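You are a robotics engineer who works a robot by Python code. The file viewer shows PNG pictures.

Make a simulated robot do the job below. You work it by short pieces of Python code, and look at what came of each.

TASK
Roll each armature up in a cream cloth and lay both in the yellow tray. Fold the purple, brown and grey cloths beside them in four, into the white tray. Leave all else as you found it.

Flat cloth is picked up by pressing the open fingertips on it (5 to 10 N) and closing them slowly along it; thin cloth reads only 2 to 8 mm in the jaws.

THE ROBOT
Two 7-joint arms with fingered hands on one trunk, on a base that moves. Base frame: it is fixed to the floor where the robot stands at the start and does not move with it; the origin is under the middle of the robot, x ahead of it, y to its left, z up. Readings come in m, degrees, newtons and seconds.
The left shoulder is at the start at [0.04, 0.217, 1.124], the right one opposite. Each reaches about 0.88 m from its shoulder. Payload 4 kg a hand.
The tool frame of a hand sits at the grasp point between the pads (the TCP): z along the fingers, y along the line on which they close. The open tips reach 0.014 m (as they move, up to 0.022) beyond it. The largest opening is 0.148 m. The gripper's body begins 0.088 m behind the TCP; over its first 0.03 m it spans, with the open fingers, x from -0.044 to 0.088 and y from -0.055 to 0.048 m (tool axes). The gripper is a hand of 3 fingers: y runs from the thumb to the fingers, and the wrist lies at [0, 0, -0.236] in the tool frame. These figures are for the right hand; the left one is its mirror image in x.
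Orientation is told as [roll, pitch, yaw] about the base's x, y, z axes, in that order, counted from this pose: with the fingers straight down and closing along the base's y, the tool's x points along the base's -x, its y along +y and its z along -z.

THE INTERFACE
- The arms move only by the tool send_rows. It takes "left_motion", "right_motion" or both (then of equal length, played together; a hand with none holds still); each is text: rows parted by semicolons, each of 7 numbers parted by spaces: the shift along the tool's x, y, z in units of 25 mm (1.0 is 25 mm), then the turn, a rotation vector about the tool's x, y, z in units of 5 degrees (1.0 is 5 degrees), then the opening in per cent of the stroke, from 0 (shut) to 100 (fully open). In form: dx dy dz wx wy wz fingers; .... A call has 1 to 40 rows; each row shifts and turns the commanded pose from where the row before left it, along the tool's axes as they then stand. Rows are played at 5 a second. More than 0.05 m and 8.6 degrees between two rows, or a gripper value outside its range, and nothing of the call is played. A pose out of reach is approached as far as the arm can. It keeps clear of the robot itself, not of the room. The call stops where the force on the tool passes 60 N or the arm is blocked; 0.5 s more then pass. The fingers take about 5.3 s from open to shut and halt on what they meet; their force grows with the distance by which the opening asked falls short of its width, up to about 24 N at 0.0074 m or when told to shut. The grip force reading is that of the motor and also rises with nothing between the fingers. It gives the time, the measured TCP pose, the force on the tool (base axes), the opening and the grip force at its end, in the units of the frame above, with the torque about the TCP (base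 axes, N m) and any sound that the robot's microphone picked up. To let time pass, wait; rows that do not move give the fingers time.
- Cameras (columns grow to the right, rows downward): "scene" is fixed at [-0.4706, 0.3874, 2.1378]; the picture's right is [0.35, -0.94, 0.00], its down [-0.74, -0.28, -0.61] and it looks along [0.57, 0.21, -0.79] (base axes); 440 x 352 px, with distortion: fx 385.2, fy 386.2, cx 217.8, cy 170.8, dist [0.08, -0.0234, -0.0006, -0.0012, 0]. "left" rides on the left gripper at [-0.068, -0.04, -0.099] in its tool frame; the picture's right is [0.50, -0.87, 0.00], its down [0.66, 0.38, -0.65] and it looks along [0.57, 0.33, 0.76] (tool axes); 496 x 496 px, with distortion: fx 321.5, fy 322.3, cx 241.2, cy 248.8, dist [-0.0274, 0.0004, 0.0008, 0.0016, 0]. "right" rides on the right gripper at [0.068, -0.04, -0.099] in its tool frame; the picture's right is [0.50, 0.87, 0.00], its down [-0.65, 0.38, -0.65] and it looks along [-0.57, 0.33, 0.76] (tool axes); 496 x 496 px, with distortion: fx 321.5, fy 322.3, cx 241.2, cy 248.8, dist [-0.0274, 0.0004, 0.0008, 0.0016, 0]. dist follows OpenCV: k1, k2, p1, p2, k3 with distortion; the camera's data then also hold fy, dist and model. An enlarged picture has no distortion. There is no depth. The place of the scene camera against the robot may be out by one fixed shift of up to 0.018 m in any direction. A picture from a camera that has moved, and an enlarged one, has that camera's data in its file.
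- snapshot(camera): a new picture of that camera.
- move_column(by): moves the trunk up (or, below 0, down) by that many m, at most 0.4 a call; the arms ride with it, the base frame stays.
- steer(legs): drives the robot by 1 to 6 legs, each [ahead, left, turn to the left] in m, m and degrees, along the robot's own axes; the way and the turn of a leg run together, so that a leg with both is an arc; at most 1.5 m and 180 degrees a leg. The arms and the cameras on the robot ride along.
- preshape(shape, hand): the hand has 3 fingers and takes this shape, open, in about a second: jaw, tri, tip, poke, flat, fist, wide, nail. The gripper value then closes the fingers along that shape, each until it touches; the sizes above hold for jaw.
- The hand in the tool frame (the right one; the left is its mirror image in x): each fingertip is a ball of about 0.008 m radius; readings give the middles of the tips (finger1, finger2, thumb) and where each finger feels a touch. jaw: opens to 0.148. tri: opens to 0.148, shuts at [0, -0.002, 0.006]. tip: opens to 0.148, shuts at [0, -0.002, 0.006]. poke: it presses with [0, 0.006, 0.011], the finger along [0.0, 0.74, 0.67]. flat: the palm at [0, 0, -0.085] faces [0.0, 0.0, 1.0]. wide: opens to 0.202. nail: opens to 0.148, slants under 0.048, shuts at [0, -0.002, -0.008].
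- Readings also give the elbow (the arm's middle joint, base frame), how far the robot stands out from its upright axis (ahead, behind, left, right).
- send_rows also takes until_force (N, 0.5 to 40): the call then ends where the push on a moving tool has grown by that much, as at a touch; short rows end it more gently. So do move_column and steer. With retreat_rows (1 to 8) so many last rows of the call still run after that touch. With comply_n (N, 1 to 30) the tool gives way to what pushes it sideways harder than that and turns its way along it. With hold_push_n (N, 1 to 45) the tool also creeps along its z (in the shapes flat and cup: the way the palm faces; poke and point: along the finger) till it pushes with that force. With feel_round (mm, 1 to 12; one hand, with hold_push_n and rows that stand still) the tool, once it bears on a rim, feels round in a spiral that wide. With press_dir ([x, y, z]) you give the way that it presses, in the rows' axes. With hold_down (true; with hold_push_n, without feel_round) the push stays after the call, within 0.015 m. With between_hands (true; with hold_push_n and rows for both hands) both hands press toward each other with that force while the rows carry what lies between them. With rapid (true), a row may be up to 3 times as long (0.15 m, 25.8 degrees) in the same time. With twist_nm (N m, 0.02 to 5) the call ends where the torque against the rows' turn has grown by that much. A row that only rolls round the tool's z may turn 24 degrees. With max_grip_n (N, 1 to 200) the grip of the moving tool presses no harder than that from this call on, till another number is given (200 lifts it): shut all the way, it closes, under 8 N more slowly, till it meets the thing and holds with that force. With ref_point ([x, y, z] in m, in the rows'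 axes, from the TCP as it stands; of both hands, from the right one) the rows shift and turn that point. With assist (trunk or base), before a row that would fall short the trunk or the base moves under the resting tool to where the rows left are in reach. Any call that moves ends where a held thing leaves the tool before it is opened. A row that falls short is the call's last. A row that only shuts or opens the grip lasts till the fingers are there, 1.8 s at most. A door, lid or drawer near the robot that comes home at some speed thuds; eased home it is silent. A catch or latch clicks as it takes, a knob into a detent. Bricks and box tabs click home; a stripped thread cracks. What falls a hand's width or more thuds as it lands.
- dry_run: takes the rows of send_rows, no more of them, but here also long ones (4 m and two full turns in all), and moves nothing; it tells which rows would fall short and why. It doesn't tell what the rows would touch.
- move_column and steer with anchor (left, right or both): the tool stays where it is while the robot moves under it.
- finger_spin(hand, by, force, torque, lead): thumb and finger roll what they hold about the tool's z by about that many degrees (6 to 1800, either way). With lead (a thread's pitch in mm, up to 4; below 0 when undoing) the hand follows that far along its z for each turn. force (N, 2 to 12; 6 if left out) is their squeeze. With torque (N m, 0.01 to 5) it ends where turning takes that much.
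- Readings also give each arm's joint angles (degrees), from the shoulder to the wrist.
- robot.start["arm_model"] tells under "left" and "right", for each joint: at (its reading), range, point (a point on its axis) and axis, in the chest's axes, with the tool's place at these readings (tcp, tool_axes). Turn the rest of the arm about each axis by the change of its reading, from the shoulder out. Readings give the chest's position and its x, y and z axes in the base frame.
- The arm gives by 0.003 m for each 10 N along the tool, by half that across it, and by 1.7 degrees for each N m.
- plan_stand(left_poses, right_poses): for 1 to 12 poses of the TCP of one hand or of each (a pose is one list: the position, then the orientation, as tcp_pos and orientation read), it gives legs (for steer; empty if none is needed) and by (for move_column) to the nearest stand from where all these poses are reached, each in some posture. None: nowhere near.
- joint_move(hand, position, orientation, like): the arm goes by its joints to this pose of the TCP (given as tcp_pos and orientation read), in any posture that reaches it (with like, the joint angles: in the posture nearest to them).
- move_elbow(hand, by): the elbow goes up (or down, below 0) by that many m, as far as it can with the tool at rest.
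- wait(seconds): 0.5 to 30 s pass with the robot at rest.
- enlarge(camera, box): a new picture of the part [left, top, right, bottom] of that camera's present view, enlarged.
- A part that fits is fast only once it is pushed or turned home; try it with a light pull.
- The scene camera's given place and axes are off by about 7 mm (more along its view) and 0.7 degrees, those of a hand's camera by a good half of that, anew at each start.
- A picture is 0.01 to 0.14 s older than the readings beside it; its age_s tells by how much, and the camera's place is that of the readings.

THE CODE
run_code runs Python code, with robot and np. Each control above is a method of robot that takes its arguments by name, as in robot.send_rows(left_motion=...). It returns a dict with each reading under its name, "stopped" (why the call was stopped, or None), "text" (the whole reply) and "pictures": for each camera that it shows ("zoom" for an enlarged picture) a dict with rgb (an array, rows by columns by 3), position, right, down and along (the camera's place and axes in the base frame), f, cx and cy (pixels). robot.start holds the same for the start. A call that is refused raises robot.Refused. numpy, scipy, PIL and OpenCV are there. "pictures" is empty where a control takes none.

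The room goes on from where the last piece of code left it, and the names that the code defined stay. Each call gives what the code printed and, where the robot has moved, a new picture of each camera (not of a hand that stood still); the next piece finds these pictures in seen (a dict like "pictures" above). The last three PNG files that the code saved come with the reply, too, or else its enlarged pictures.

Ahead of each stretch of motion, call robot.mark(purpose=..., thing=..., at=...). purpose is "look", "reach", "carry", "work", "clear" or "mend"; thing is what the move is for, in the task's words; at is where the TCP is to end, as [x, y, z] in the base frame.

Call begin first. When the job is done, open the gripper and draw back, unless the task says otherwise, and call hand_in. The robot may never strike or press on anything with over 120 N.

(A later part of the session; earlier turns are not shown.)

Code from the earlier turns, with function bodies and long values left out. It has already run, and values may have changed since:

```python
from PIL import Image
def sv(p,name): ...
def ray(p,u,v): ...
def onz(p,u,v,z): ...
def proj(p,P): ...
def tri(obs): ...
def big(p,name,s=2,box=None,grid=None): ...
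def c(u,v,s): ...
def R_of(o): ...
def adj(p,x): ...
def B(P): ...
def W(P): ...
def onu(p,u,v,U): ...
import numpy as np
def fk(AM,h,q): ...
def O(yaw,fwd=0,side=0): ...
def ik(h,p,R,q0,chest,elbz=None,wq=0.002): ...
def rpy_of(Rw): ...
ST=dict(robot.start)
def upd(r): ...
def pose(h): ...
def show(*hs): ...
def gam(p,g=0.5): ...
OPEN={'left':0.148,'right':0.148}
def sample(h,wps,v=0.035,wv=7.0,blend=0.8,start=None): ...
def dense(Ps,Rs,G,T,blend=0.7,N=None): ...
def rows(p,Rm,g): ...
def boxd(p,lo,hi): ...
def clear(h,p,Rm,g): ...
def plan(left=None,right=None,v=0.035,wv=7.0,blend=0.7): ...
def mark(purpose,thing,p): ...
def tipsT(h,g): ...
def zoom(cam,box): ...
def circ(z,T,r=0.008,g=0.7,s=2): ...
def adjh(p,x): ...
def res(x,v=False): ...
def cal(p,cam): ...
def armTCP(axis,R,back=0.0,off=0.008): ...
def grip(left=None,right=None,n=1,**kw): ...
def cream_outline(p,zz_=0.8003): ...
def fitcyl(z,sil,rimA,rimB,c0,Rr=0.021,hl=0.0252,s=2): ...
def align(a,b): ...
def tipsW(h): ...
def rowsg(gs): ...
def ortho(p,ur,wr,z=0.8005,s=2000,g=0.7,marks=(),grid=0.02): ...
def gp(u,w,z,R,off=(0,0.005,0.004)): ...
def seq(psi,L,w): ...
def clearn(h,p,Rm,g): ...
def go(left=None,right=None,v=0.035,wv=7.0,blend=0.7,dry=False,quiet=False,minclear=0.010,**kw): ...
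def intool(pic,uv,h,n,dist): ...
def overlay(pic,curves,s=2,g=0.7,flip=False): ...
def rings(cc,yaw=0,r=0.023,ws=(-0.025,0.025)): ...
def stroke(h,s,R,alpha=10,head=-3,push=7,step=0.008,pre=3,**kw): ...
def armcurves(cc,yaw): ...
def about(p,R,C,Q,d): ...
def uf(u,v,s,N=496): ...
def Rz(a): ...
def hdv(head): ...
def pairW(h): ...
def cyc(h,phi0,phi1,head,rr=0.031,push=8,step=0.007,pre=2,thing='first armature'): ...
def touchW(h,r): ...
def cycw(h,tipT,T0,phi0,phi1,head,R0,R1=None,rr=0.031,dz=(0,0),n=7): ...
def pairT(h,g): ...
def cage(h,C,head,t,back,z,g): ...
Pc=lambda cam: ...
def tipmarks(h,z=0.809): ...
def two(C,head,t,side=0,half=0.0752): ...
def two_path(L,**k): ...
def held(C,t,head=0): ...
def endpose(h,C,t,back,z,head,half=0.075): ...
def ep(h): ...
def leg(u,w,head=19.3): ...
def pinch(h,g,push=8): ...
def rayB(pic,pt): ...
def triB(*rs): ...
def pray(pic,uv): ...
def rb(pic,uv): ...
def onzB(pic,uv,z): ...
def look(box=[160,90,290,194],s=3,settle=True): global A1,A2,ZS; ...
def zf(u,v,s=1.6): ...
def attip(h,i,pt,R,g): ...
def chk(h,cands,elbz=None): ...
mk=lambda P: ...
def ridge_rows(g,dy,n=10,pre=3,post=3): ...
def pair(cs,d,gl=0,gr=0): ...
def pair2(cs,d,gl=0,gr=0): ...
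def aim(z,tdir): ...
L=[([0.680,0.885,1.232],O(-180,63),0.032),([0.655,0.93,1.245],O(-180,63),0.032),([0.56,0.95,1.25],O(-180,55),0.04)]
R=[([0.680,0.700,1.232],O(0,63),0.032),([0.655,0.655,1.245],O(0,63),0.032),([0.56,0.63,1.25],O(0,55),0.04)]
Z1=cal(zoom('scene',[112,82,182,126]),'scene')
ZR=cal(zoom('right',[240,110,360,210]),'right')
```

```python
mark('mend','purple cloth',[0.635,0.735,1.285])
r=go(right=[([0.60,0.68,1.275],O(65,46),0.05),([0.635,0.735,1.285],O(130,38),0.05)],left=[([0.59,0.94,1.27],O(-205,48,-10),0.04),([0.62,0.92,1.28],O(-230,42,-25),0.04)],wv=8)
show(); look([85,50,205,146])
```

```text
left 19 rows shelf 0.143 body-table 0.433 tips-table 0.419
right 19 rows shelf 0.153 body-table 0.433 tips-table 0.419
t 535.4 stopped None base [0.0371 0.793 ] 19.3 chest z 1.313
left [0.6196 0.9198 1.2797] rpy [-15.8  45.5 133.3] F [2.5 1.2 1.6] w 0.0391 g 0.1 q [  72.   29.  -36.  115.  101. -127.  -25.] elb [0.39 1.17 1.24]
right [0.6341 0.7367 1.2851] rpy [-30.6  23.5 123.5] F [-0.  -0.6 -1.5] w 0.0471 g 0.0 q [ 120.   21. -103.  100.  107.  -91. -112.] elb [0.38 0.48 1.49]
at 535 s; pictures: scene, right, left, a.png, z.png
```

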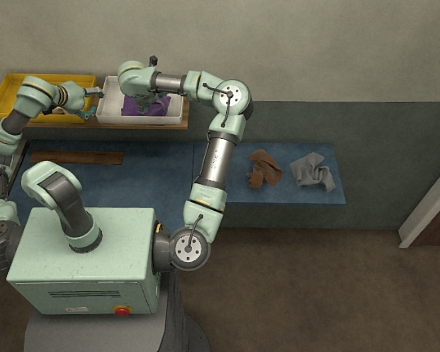

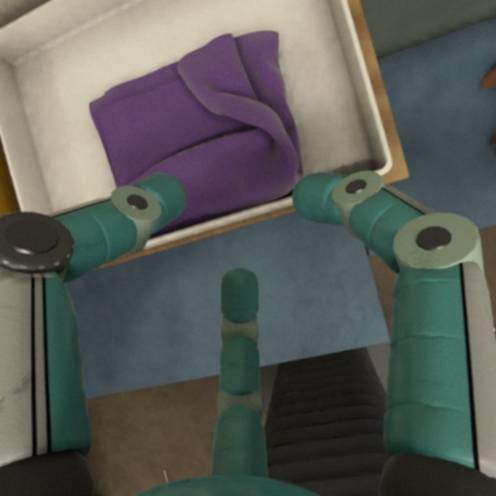

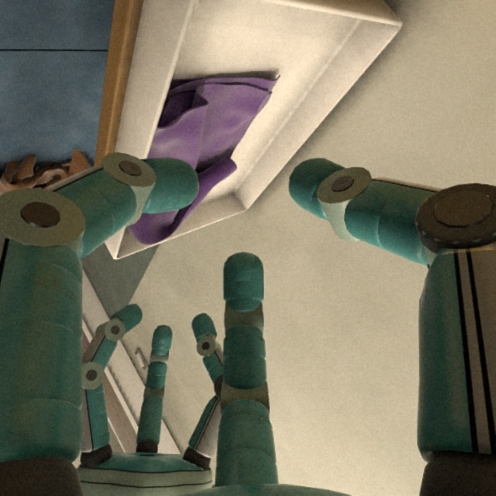

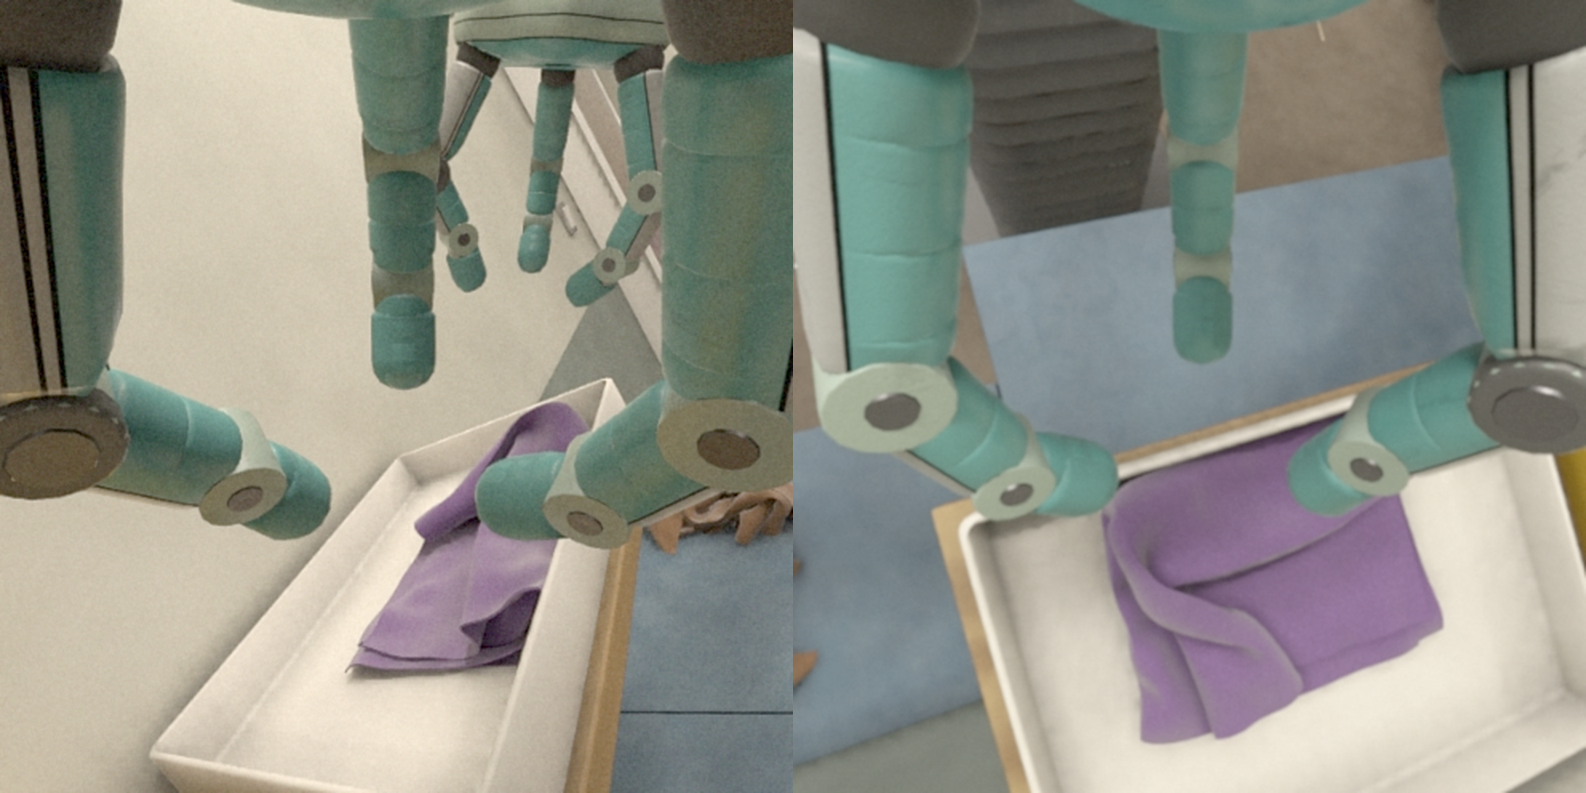

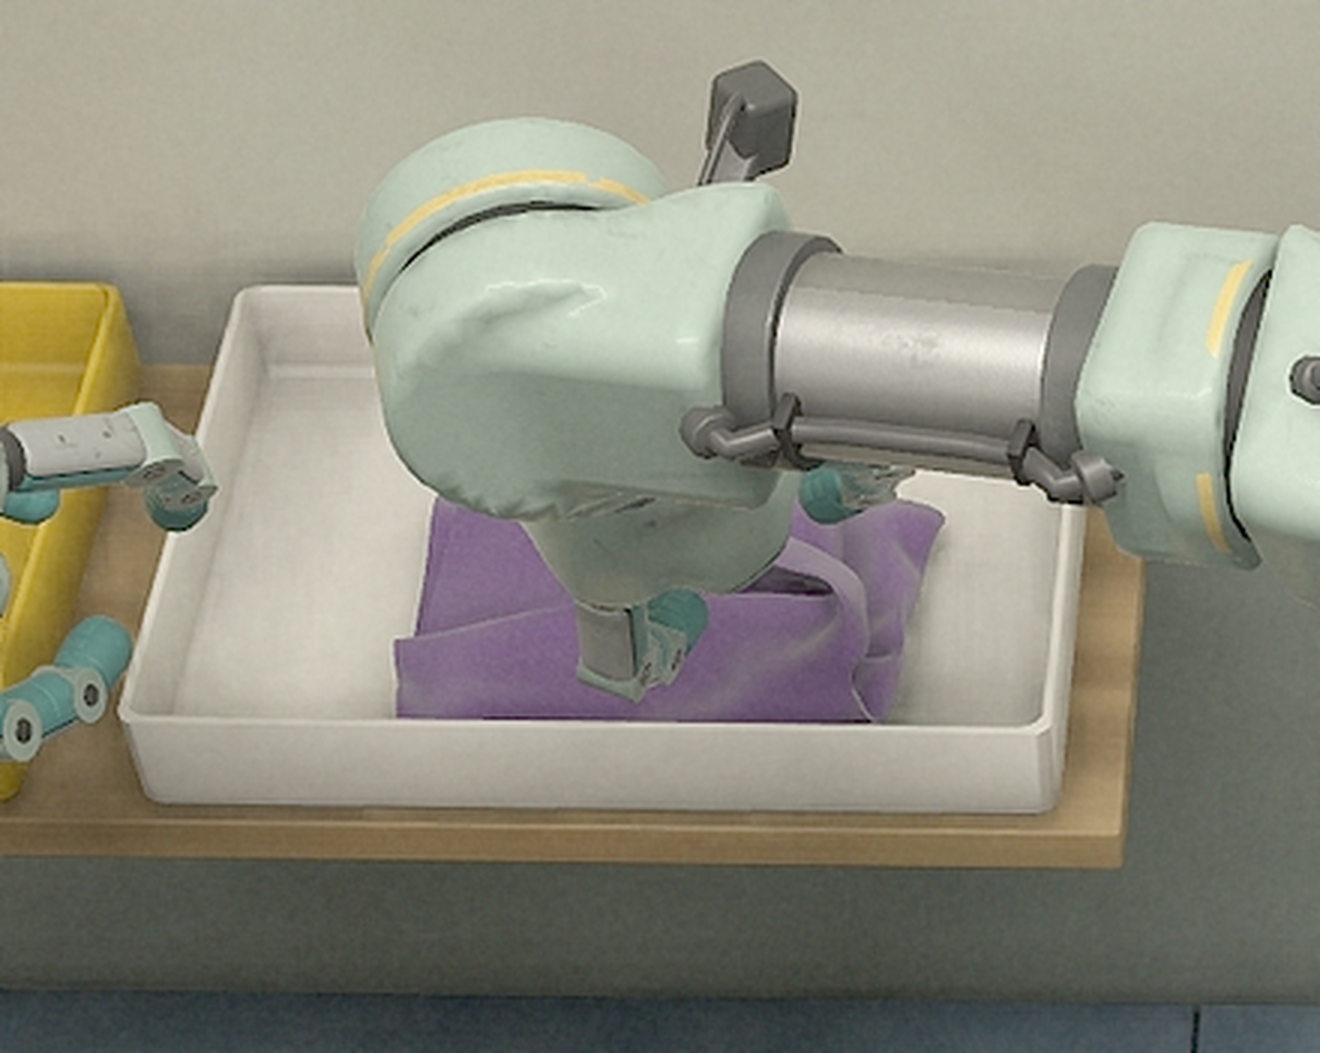

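```python
ZR=cal(zoom('right',[80,10,320,250]),'right'); ZL=cal(zoom('left',[110,60,300,250]),'left')
Image.fromarray(overlay(ZR,[],2.2,0.55)).save('a.png')
Image.fromarray(overlay(ZL,[],2.2,0.55,True)).save('z.png')
ZL2=cal(zoom('left',[150,60,240,150]),'left')
Image.fromarray(overlay(ZL2,[],2,0.5,True)).save('o.png')
```

```text
at 535 s; pictures: a.png, z.png, o.png
```

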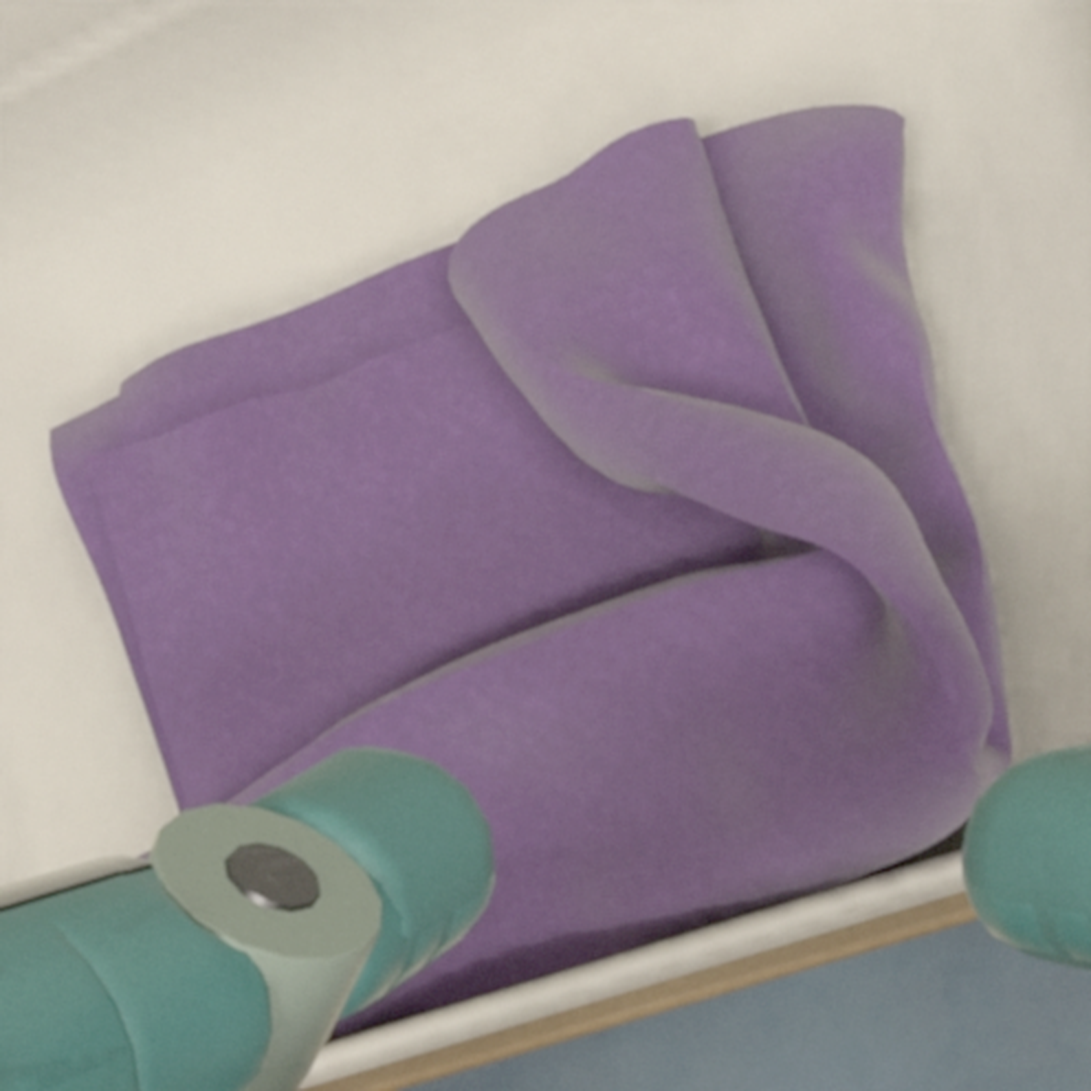

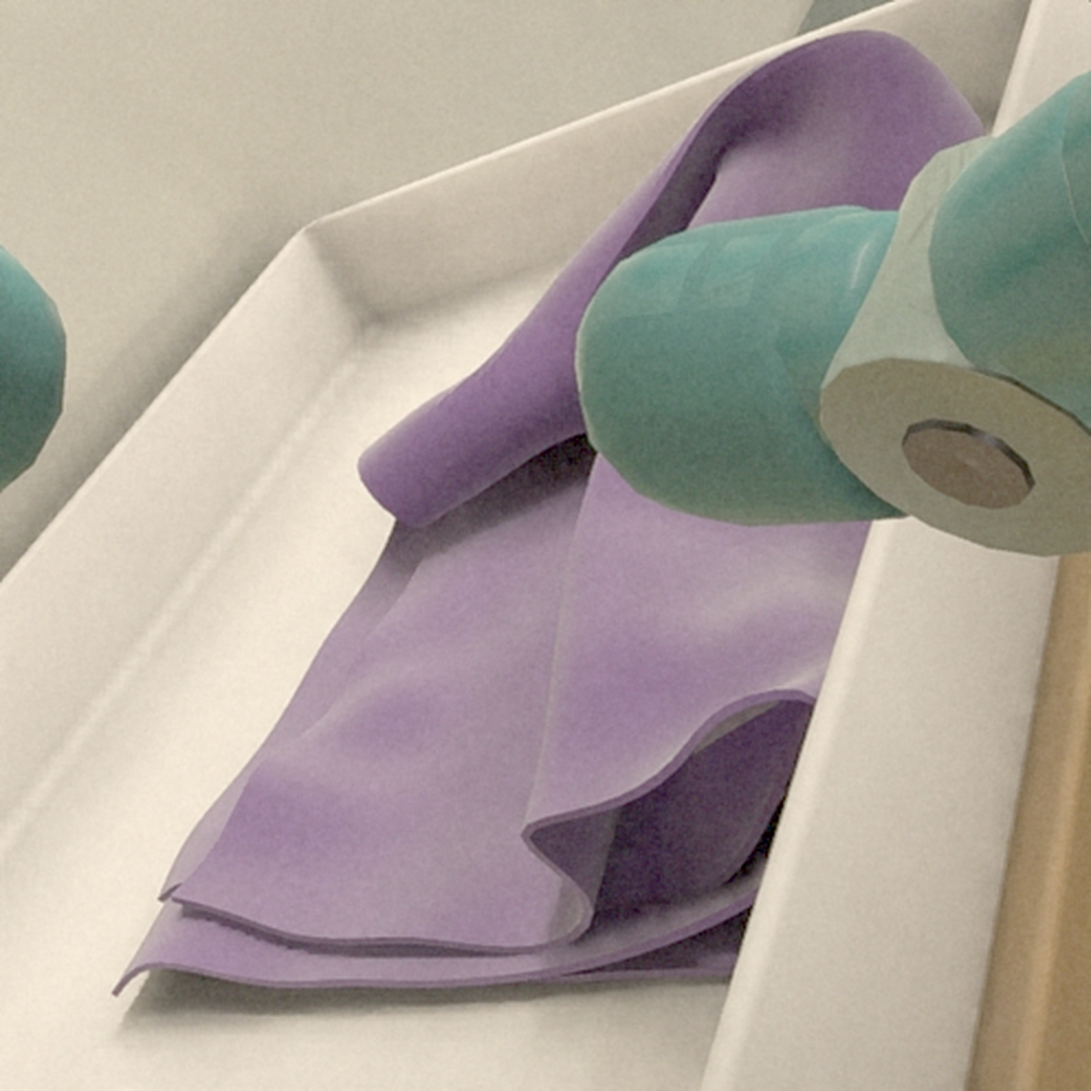

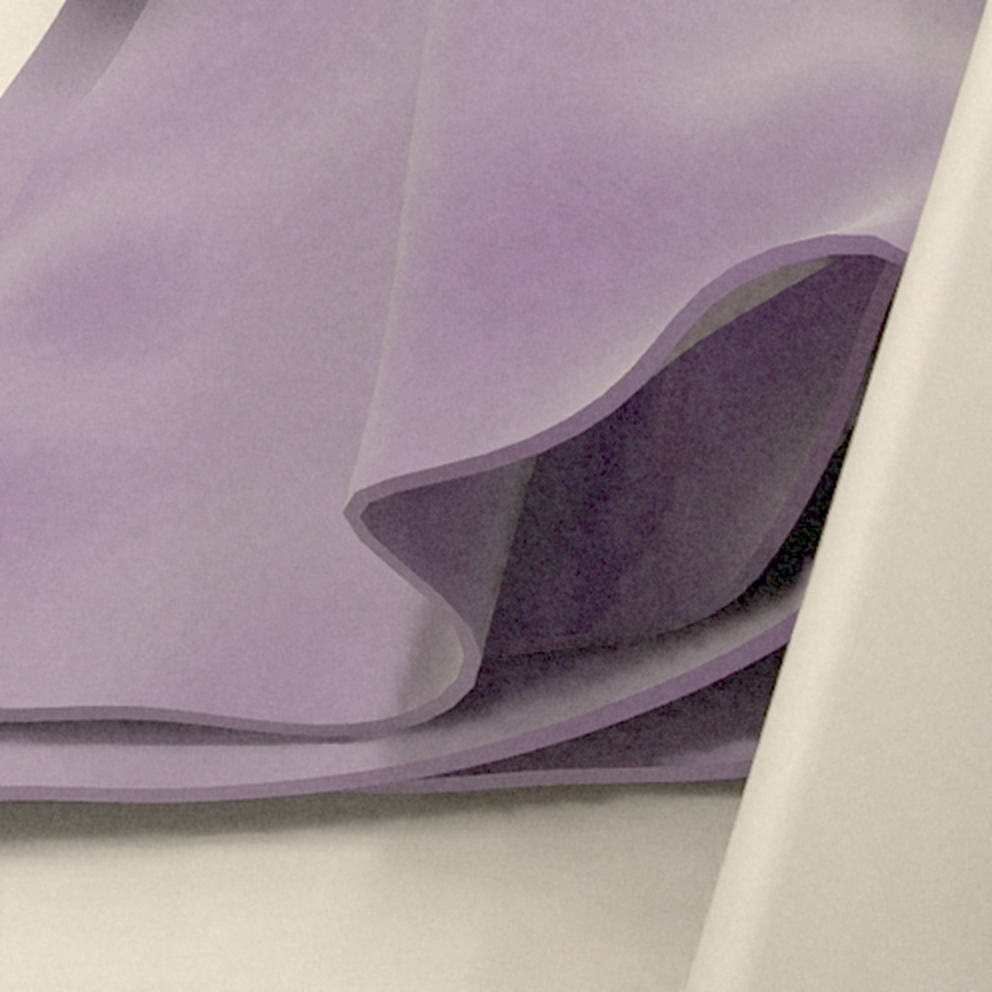

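```python
for n,a,b in [('tongue corner',(693,122),(945,342)),('bottom corner',(903,118),(1116,403)),('pleat end',(452,262),(695,355)),('left far',(52,432),(243,367)),('ridge right end',(825,548),(922,533))]:
    print(n,*triB(rb(ZR,c(*a,2.2)),rb(Z1,c(*b,3))))
print('left crease',*triB(rb(ZL,uf(525,833,2.2)),rb(Z1,c(172,613,3))))
print('left far',*triB(rb(ZL,uf(115,993,2.2)),rb(Z1,c(243,367,3))))
print({k:v for k,v in ST.items() if 'out' in k or 'chest' in k})
Image.fromarray(ortho(ZR,(0.63,0.87),(0.64,0.94),z=1.150,s=3500,g=0.6)).save('o.png')
```

```text
tongue corner [0.7948 0.7252 1.1537] [0.0001, 0.0001]
bottom corner [0.7843 0.6906 1.1477] [0.0002, 0.0002]
pleat end [0.7888 0.7742 1.1547] [0.0002, 0.0002]
left far [0.7964 0.8678 1.1436] [0.0002, 0.0002]
ridge right end [0.708  0.72   1.1824] [0.0017, 0.0017]
left crease [0.7016 0.8624 1.1662] [0.0003, 0.0003]
left far [0.7936 0.8667 1.1464] [0.0004, 0.0004]
{'stands out': [0.63, 0.28, 0.46, 0.38], 'chest position': [-0.2221, 0.7619, 1.313], 'chest axes': [[0.942, 0.3356, -0.0048], [-0.3356, 0.942, -0.0006], [0.0044, 0.0021, 1.0]], "left joints allow a turn about the tool's z of": [160.0, -200.0], "right joints allow a turn about the tool's z of": [300.0, -60.0], 'right hand out of reach, approached as far as the arm can': 'row 2 (row 2: the arm is stretched; short by 0.007 m and 1.0 degrees)', 'left hand out of reach, approached as far as the arm can': 'row 13 (row 13: joint 5 at its end (1 is at the shoulder); short by 0.003 m and 3.0 degrees)'}
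at 535 s; pictures: o.png
```

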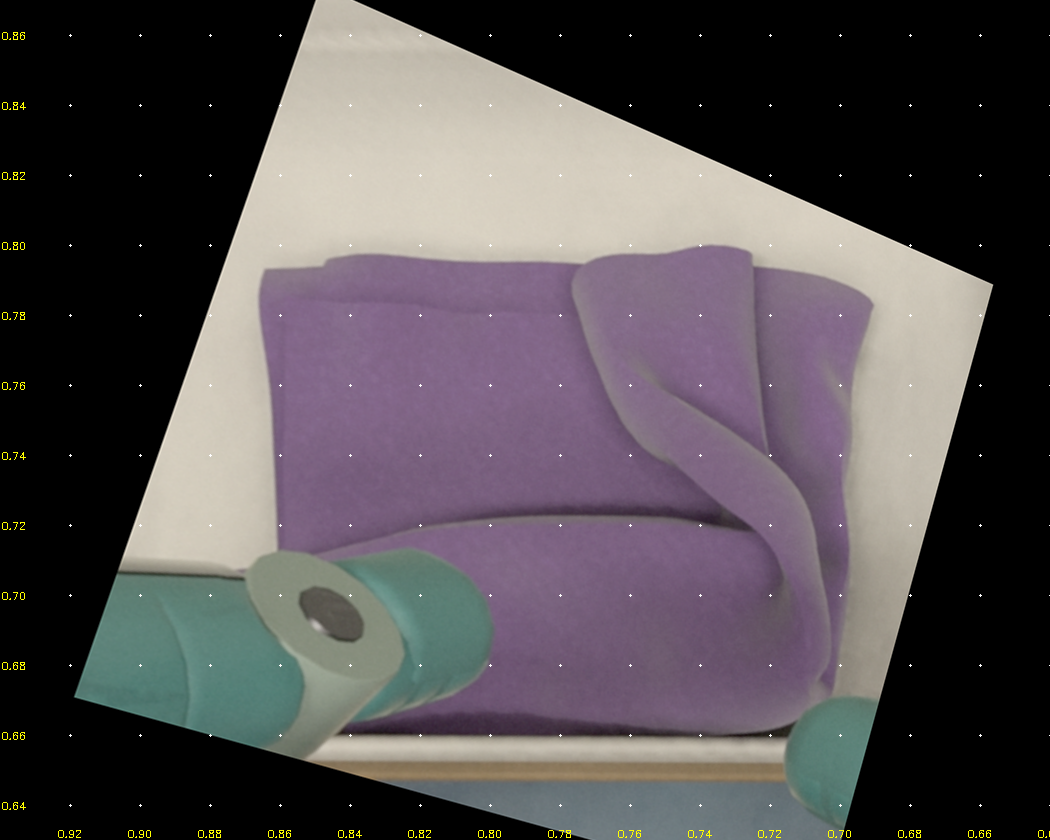

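```python
def tilt(az,t):
    a=np.radians(az); t=np.radians(t)
    return aim([np.sin(t)*np.cos(a),np.sin(t)*np.sin(a),-np.cos(t)],[0,0,1])
def pad(pt,R,g=0): 
    return np.array(pt)-R@np.array([0,0.5*(0.008+g/2),0.006])
RL_=tilt(-32,42); RR_=tilt(24,42)
pL=pad([0.770,0.803,1.160],RL_); pR=pad([0.782,0.738,1.162],RR_)
chk('left',[(pL+[-0.04,0.03,0.07],RL_),(pL,RL_),(pL+[0.05,0,0],RL_)])
chk('right',[(pR+[-0.04,-0.01,0.07],RR_),(pR,RR_),(pR+[0.05,-0.035,0],RR_)])
Lw=[(pL+[-0.06,0.05,0.095],tilt(-20,44),0.005),(pL+[-0.008,0.005,0.03],RL_,0),(pL,RL_,0,3)]
Rw=[(pR+[-0.06,-0.015,0.095],RR_,0.005),(pR+[-0.008,-0.003,0.03],RR_,0),(pR,RR_,0,3)]
D=go(left=Lw,right=Rw,dry=True,v=0.025)
```

```text
left [0.729 0.834 1.237] q [  76.   13.  -42.   79.   85. -108. -132.] err 0.000 elb [0.43 1.07 1.25]
left [0.769 0.804 1.167] q [  72.    7.  -44.   66.   73.  -92. -144.] err 0.000 elb [0.43 1.04 1.22]
left [0.819 0.804 1.167] q [  79.    1.  -43.   42.   71.  -81. -161.] err 0.000 elb [0.44 0.99 1.27]
right [0.741 0.728 1.239] q [ 104.   24.  -95.   79.   97.  -68. -124.] err 0.000 elb [0.41 0.45 1.39]
right [0.781 0.738 1.169] q [  96.   19.  -96.   68.   92.  -60. -131.] err 0.000 elb [0.43 0.48 1.35]
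right [0.831 0.703 1.169] q [  93.   15.  -90.   48.   99.  -60. -152.] err 0.000 elb [0.44 0.51 1.33]
left 20 rows shelf 0.015 body-table 0.398 tips-table 0.352
right 20 rows shelf 0.017 body-table 0.400 tips-table 0.354
every row is in reach
left fingertips at the last pose, as now bent (base frame): [[0.46, 1.037, 1.154], [0.449, 0.99, 1.154], [0.485, 1.007, 1.182]]
right fingertips at the last pose, as now bent (base frame): [[0.507, 0.928, 1.153], [0.469, 0.969, 1.154], [0.514, 0.973, 1.186]]
at 535 s; pictures: scene
```

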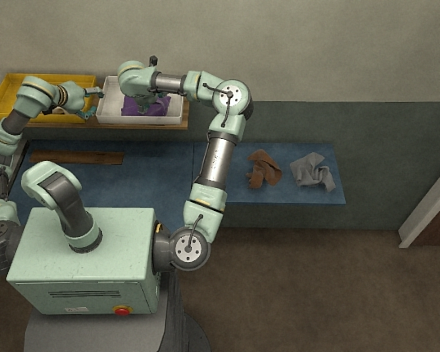

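```python
mark('mend','purple cloth',pR)
r=go(left=Lw,right=Rw,v=0.025)
print([k for k in r if 'reach' in k])
show(); look([85,50,205,146])
print(tipsW('left').round(4),tipsW('right').round(4)); print({k:v for k,v in r.items() if 'touch' in k})
```

```text
left 20 rows shelf 0.015 body-table 0.398 tips-table 0.352
right 20 rows shelf 0.017 body-table 0.400 tips-table 0.354
[]
t 540.4 stopped None base [0.0372 0.793 ] 19.3 chest z 1.3136
left [0.7694 0.8036 1.1676] rpy [-41.9  -0.2  57.9] F [2.1 0.2 1.9] w 0.0 g 3.4 q [  70.    5.  -36.   68.   70.  -99. -145.] elb [0.43 1.02 1.21]
right [0.782  0.7374 1.1688] rpy [-41.7  -0.2 114.3] F [-0.5 -0.7 -1.6] w 0.0 g 24.2 q [  96.   20.  -94.   70.   91.  -62. -131.] elb [0.43 0.48 1.35]
[[0.7736 0.8078 1.1603]
 [0.7661 0.7973 1.1604]
 [0.7776 0.7992 1.1681]] [[0.7853 0.7329 1.1628]
 [0.7812 0.7429 1.1626]
 [0.7892 0.7401 1.1694]]
{}
at 540 s; pictures: scene, right, left, a.png, z.png
```

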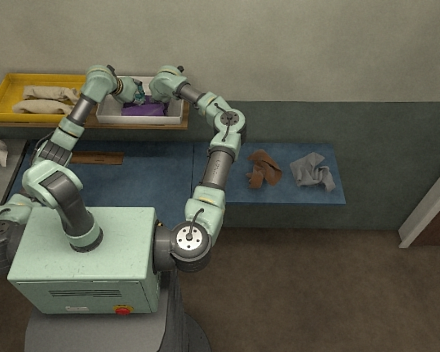

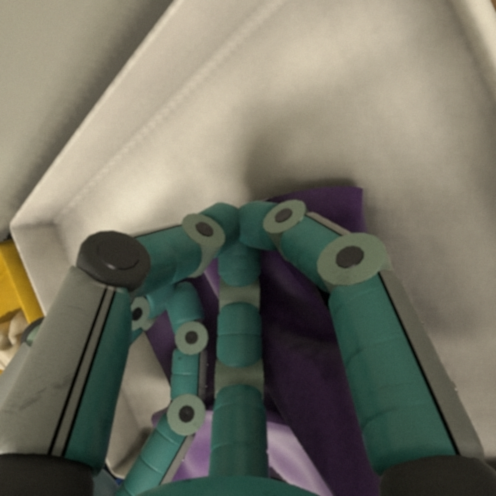

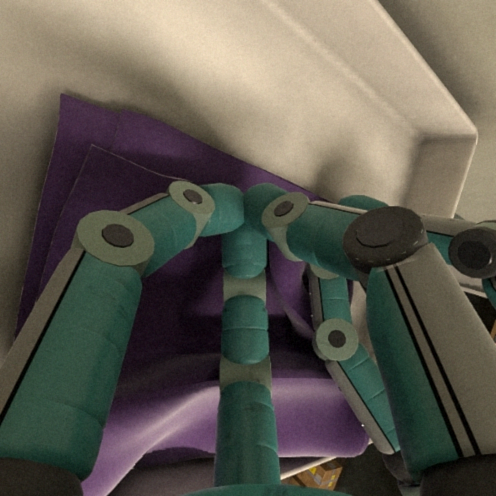

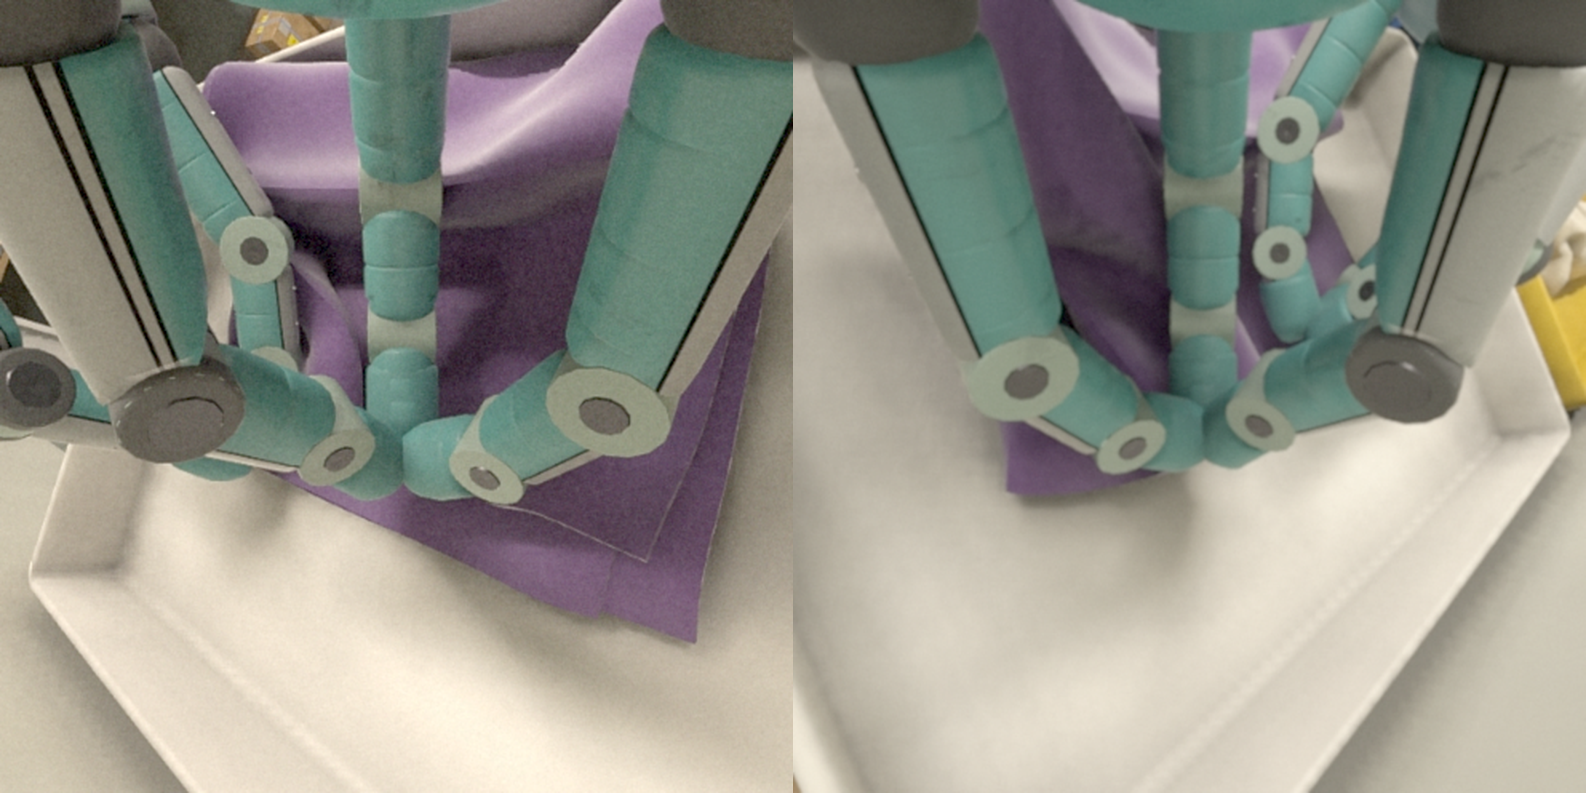

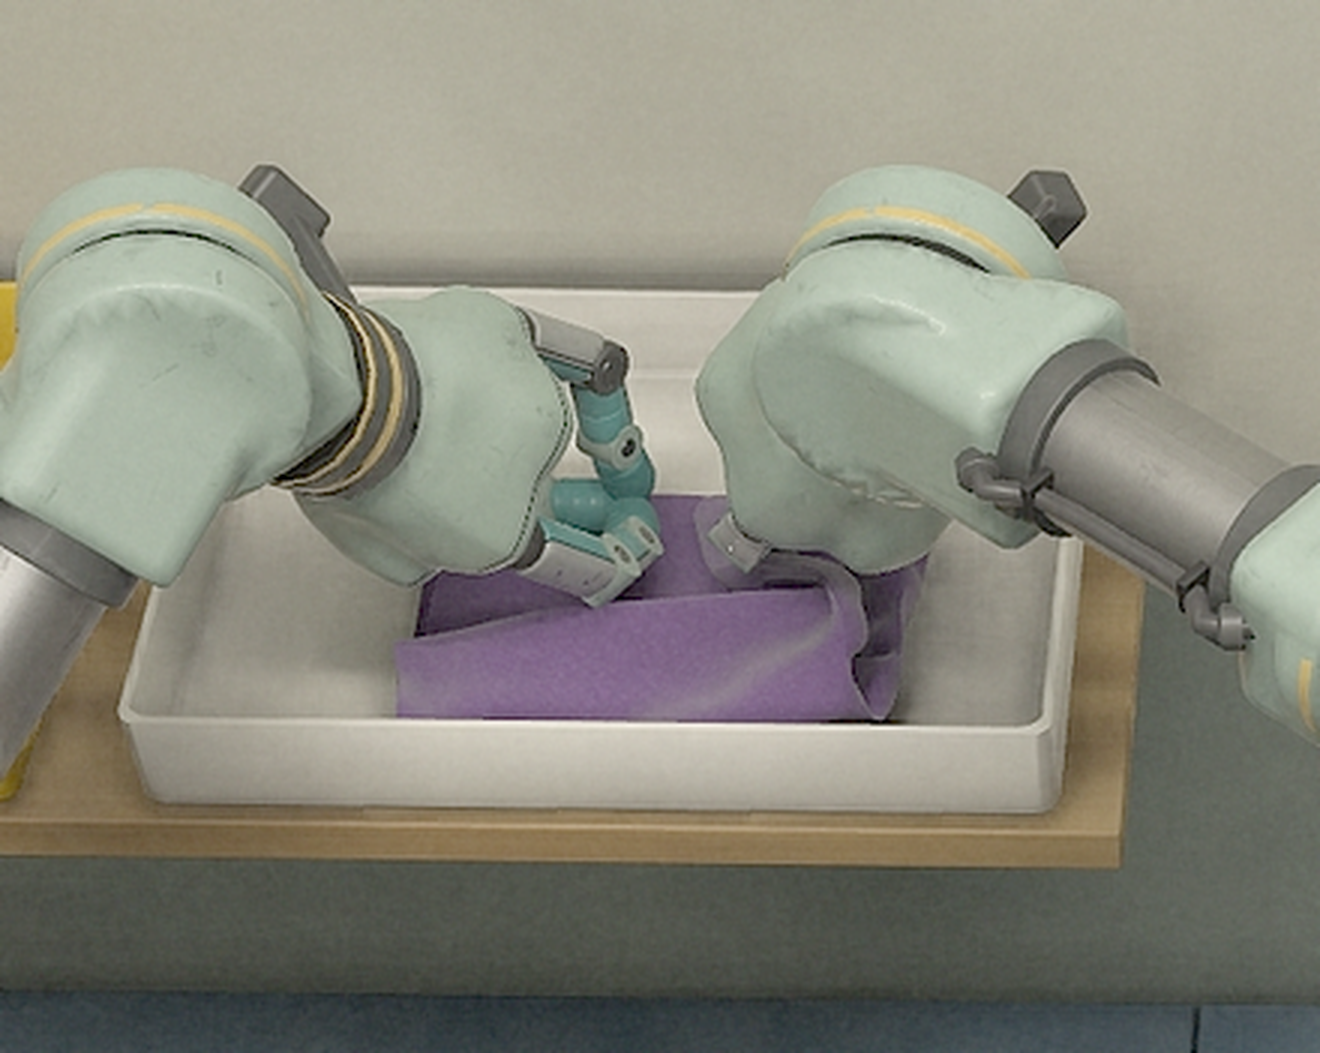

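```python
show()
F0={h:B(ST[h+'_wrist_force']) for h in ('left','right')}
def rel(h,dv,n=1,g=None):
    R=pose(h)[1]; d=R.T@np.array(dv,float)/0.025/n; g=OPEN[h] if g is None else g
    return ';'.join(['%.4f %.4f %.4f 0 0 0 %.2f'%(*d,g/0.148*100)]*n)
mark('mend','purple cloth',pR+[0,0,-0.008])
r=upd(robot.send_rows(left_motion=rel('left',[0,0,-0.008],3),right_motion=rel('right',[0,0,-0.009],3),until_force=6))
print(r['stopped'])
for h in F0: print(h,(B(ST[h+'_wrist_force'])-F0[h]).round(1),tipsW(h).round(4)[:,2])
print({k:v for k,v in r.items() if 'touch' in k or 'feel' in k})
```

```text
t 540.4 stopped None base [0.0372 0.793 ] 19.3 chest z 1.3136
left [0.7694 0.8036 1.1676] rpy [-41.9  -0.2  57.9] F [2.1 0.2 1.9] w 0.0 g 3.4 q [  70.    5.  -36.   68.   70.  -99. -145.] elb [0.43 1.02 1.21]
right [0.782  0.7374 1.1688] rpy [-41.7  -0.2 114.3] F [-0.5 -0.7 -1.6] w 0.0 g 24.2 q [  96.   20.  -94.   70.   91.  -62. -131.] elb [0.43 0.48 1.35]
None
left [0.3 1.2 0.5] [1.1548 1.1545 1.1607]
right [0.3 0.3 1.7] [1.1548 1.1546 1.1614]
{}
at 542 s; pictures: scene, right, left
```

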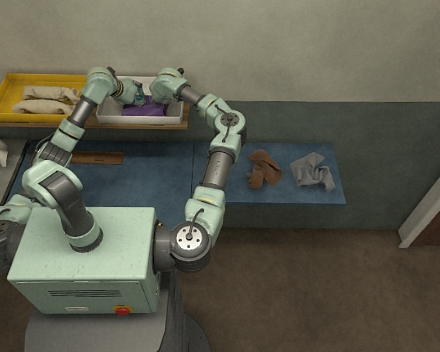

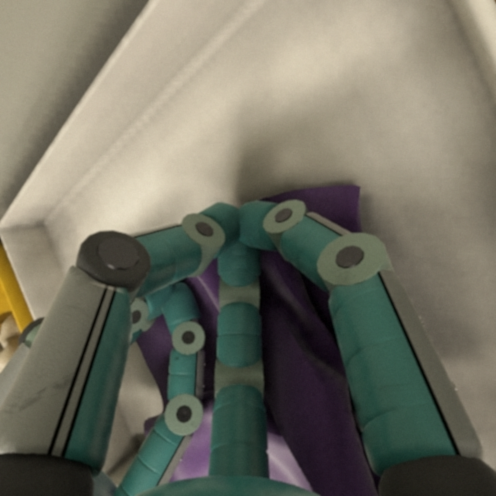

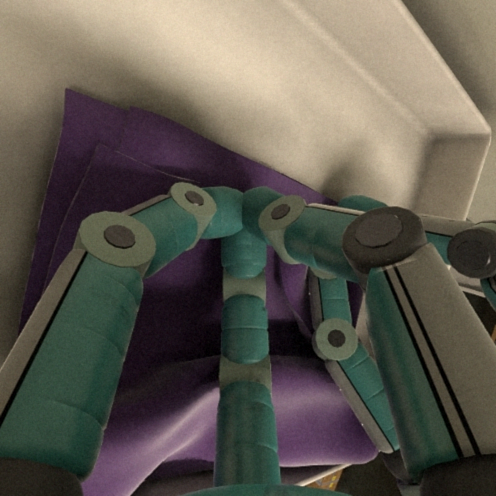

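```python
mark('mend','purple cloth',pR+[-0.002,-0.036,-0.009])
L=rel('left',[0,0,-0.003],2)+';'+rel('left',[0,0,0],7)
R=rel('right',[0,0,-0.0005],2)+';'+rel('right',[-0.002,-0.036,0],7)
r=upd(robot.send_rows(left_motion=L,right_motion=R))
print(r['stopped'])
for h in F0: print(h,(B(ST[h+'_wrist_force'])-F0[h]).round(1),tipsW(h).round(4))
look([85,50,205,146])
```

```text
None
left [ 0.4 -0.4  3. ] [[0.7726 0.8063 1.1526]
 [0.7671 0.7979 1.1523]
 [0.7751 0.7986 1.1585]]
right [0.4 2.5 1.1] [[0.7823 0.6971 1.1537]
 [0.7782 0.7071 1.1535]
 [0.7862 0.7043 1.1603]]
at 544 s; pictures: scene, right, a.png, z.png
```

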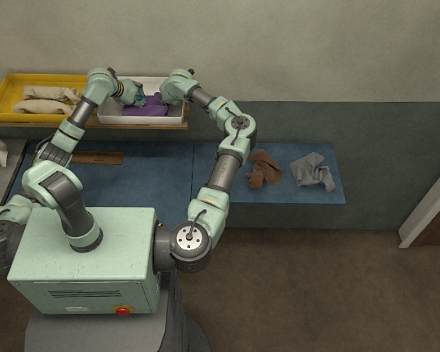

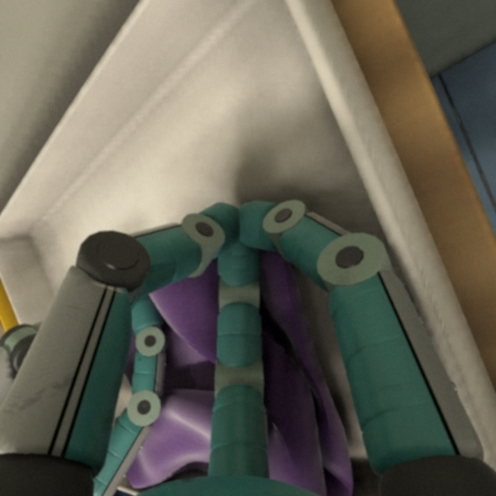

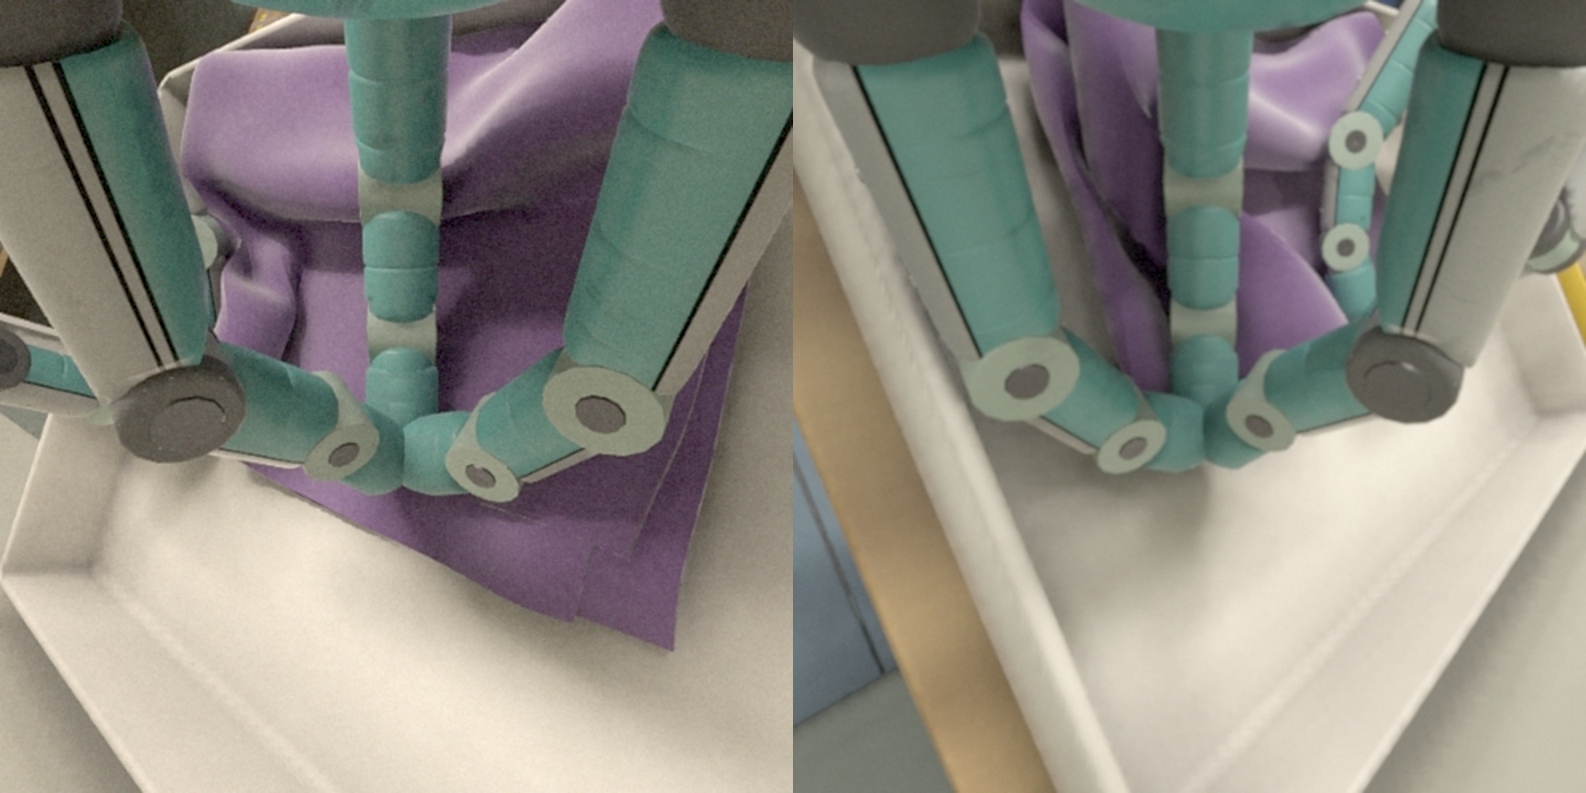

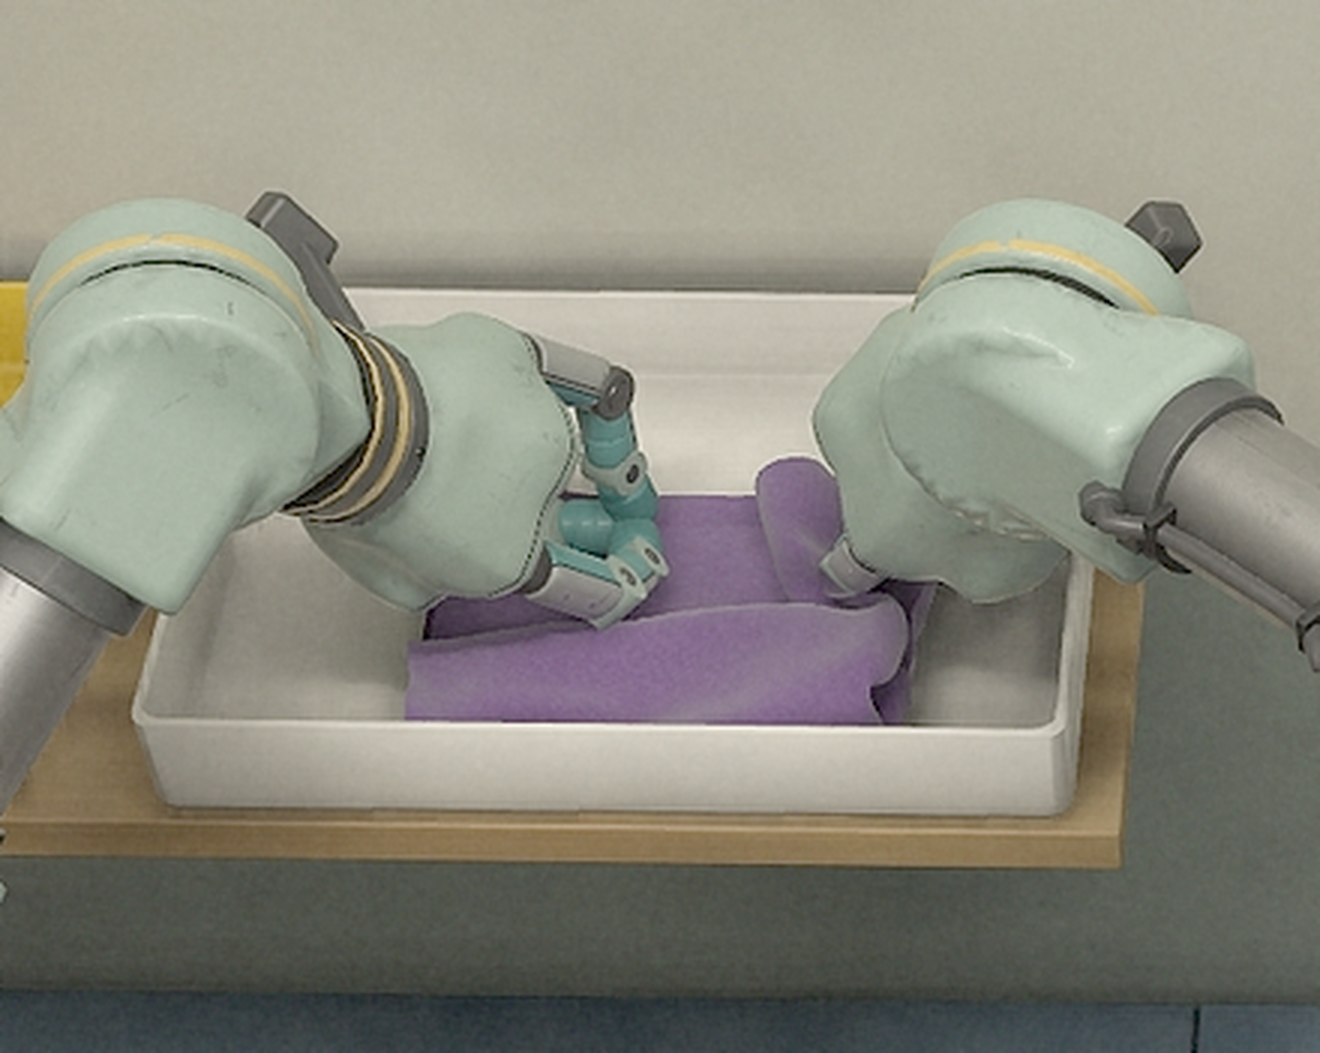

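```python
cL=np.array([0.770,0.803,1.1495]); cR=np.array([0.780,0.702,1.153])
pl0,Rl0=pose('left'); pr0,Rr0=pose('right')
RR2=tilt(10,42)
Lw=[(pl0+[0.01,0,-0.0015],Rl0,0,2),(pl0+[0.046,0,-0.0015],Rl0,0,5)]
Rw=[(pad(cR+[0.01,0,-0.0005],tilt(21,42)),tilt(21,42),0,2),(pad(cR+[0.046,0,-0.0005],RR2),RR2,0,5)]
chk('left',[Lw[-1][:2]]);chk('right',[Rw[-1][:2]])
mark('mend','purple cloth',Rw[-1][0])
r=go(left=Lw,right=Rw,minclear=0.0)
print([r[k] for k in r if 'reach' in k])
for h in F0: print(h,(B(ST[h+'_wrist_force'])-F0[h]).round(1),tipsW(h).round(4))
look([85,50,205,146])
```

```text
left [0.815 0.803 1.156] q [  76.    0.  -36.   46.   66.  -84. -161.] err 0.000 elb [0.44 0.99 1.25]
right [0.825 0.702 1.16 ] q [  94.   14.  -95.   55.   88.  -63. -124.] err 0.000 elb [0.44 0.52 1.34]
left 10 rows shelf 0.004 body-table 0.387 tips-table 0.342
right 10 rows shelf 0.007 body-table 0.391 tips-table 0.345
[]
left [-2.1  0.5  4.2] [[0.819  0.807  1.1523]
 [0.8129 0.7981 1.1523]
 [0.8216 0.7994 1.1582]]
right [-0.5  0.4 -0.3] [[0.8273 0.6957 1.1541]
 [0.8258 0.7064 1.1539]
 [0.8328 0.7017 1.1608]]
at 547 s; pictures: scene, right, left, a.png, z.png
```

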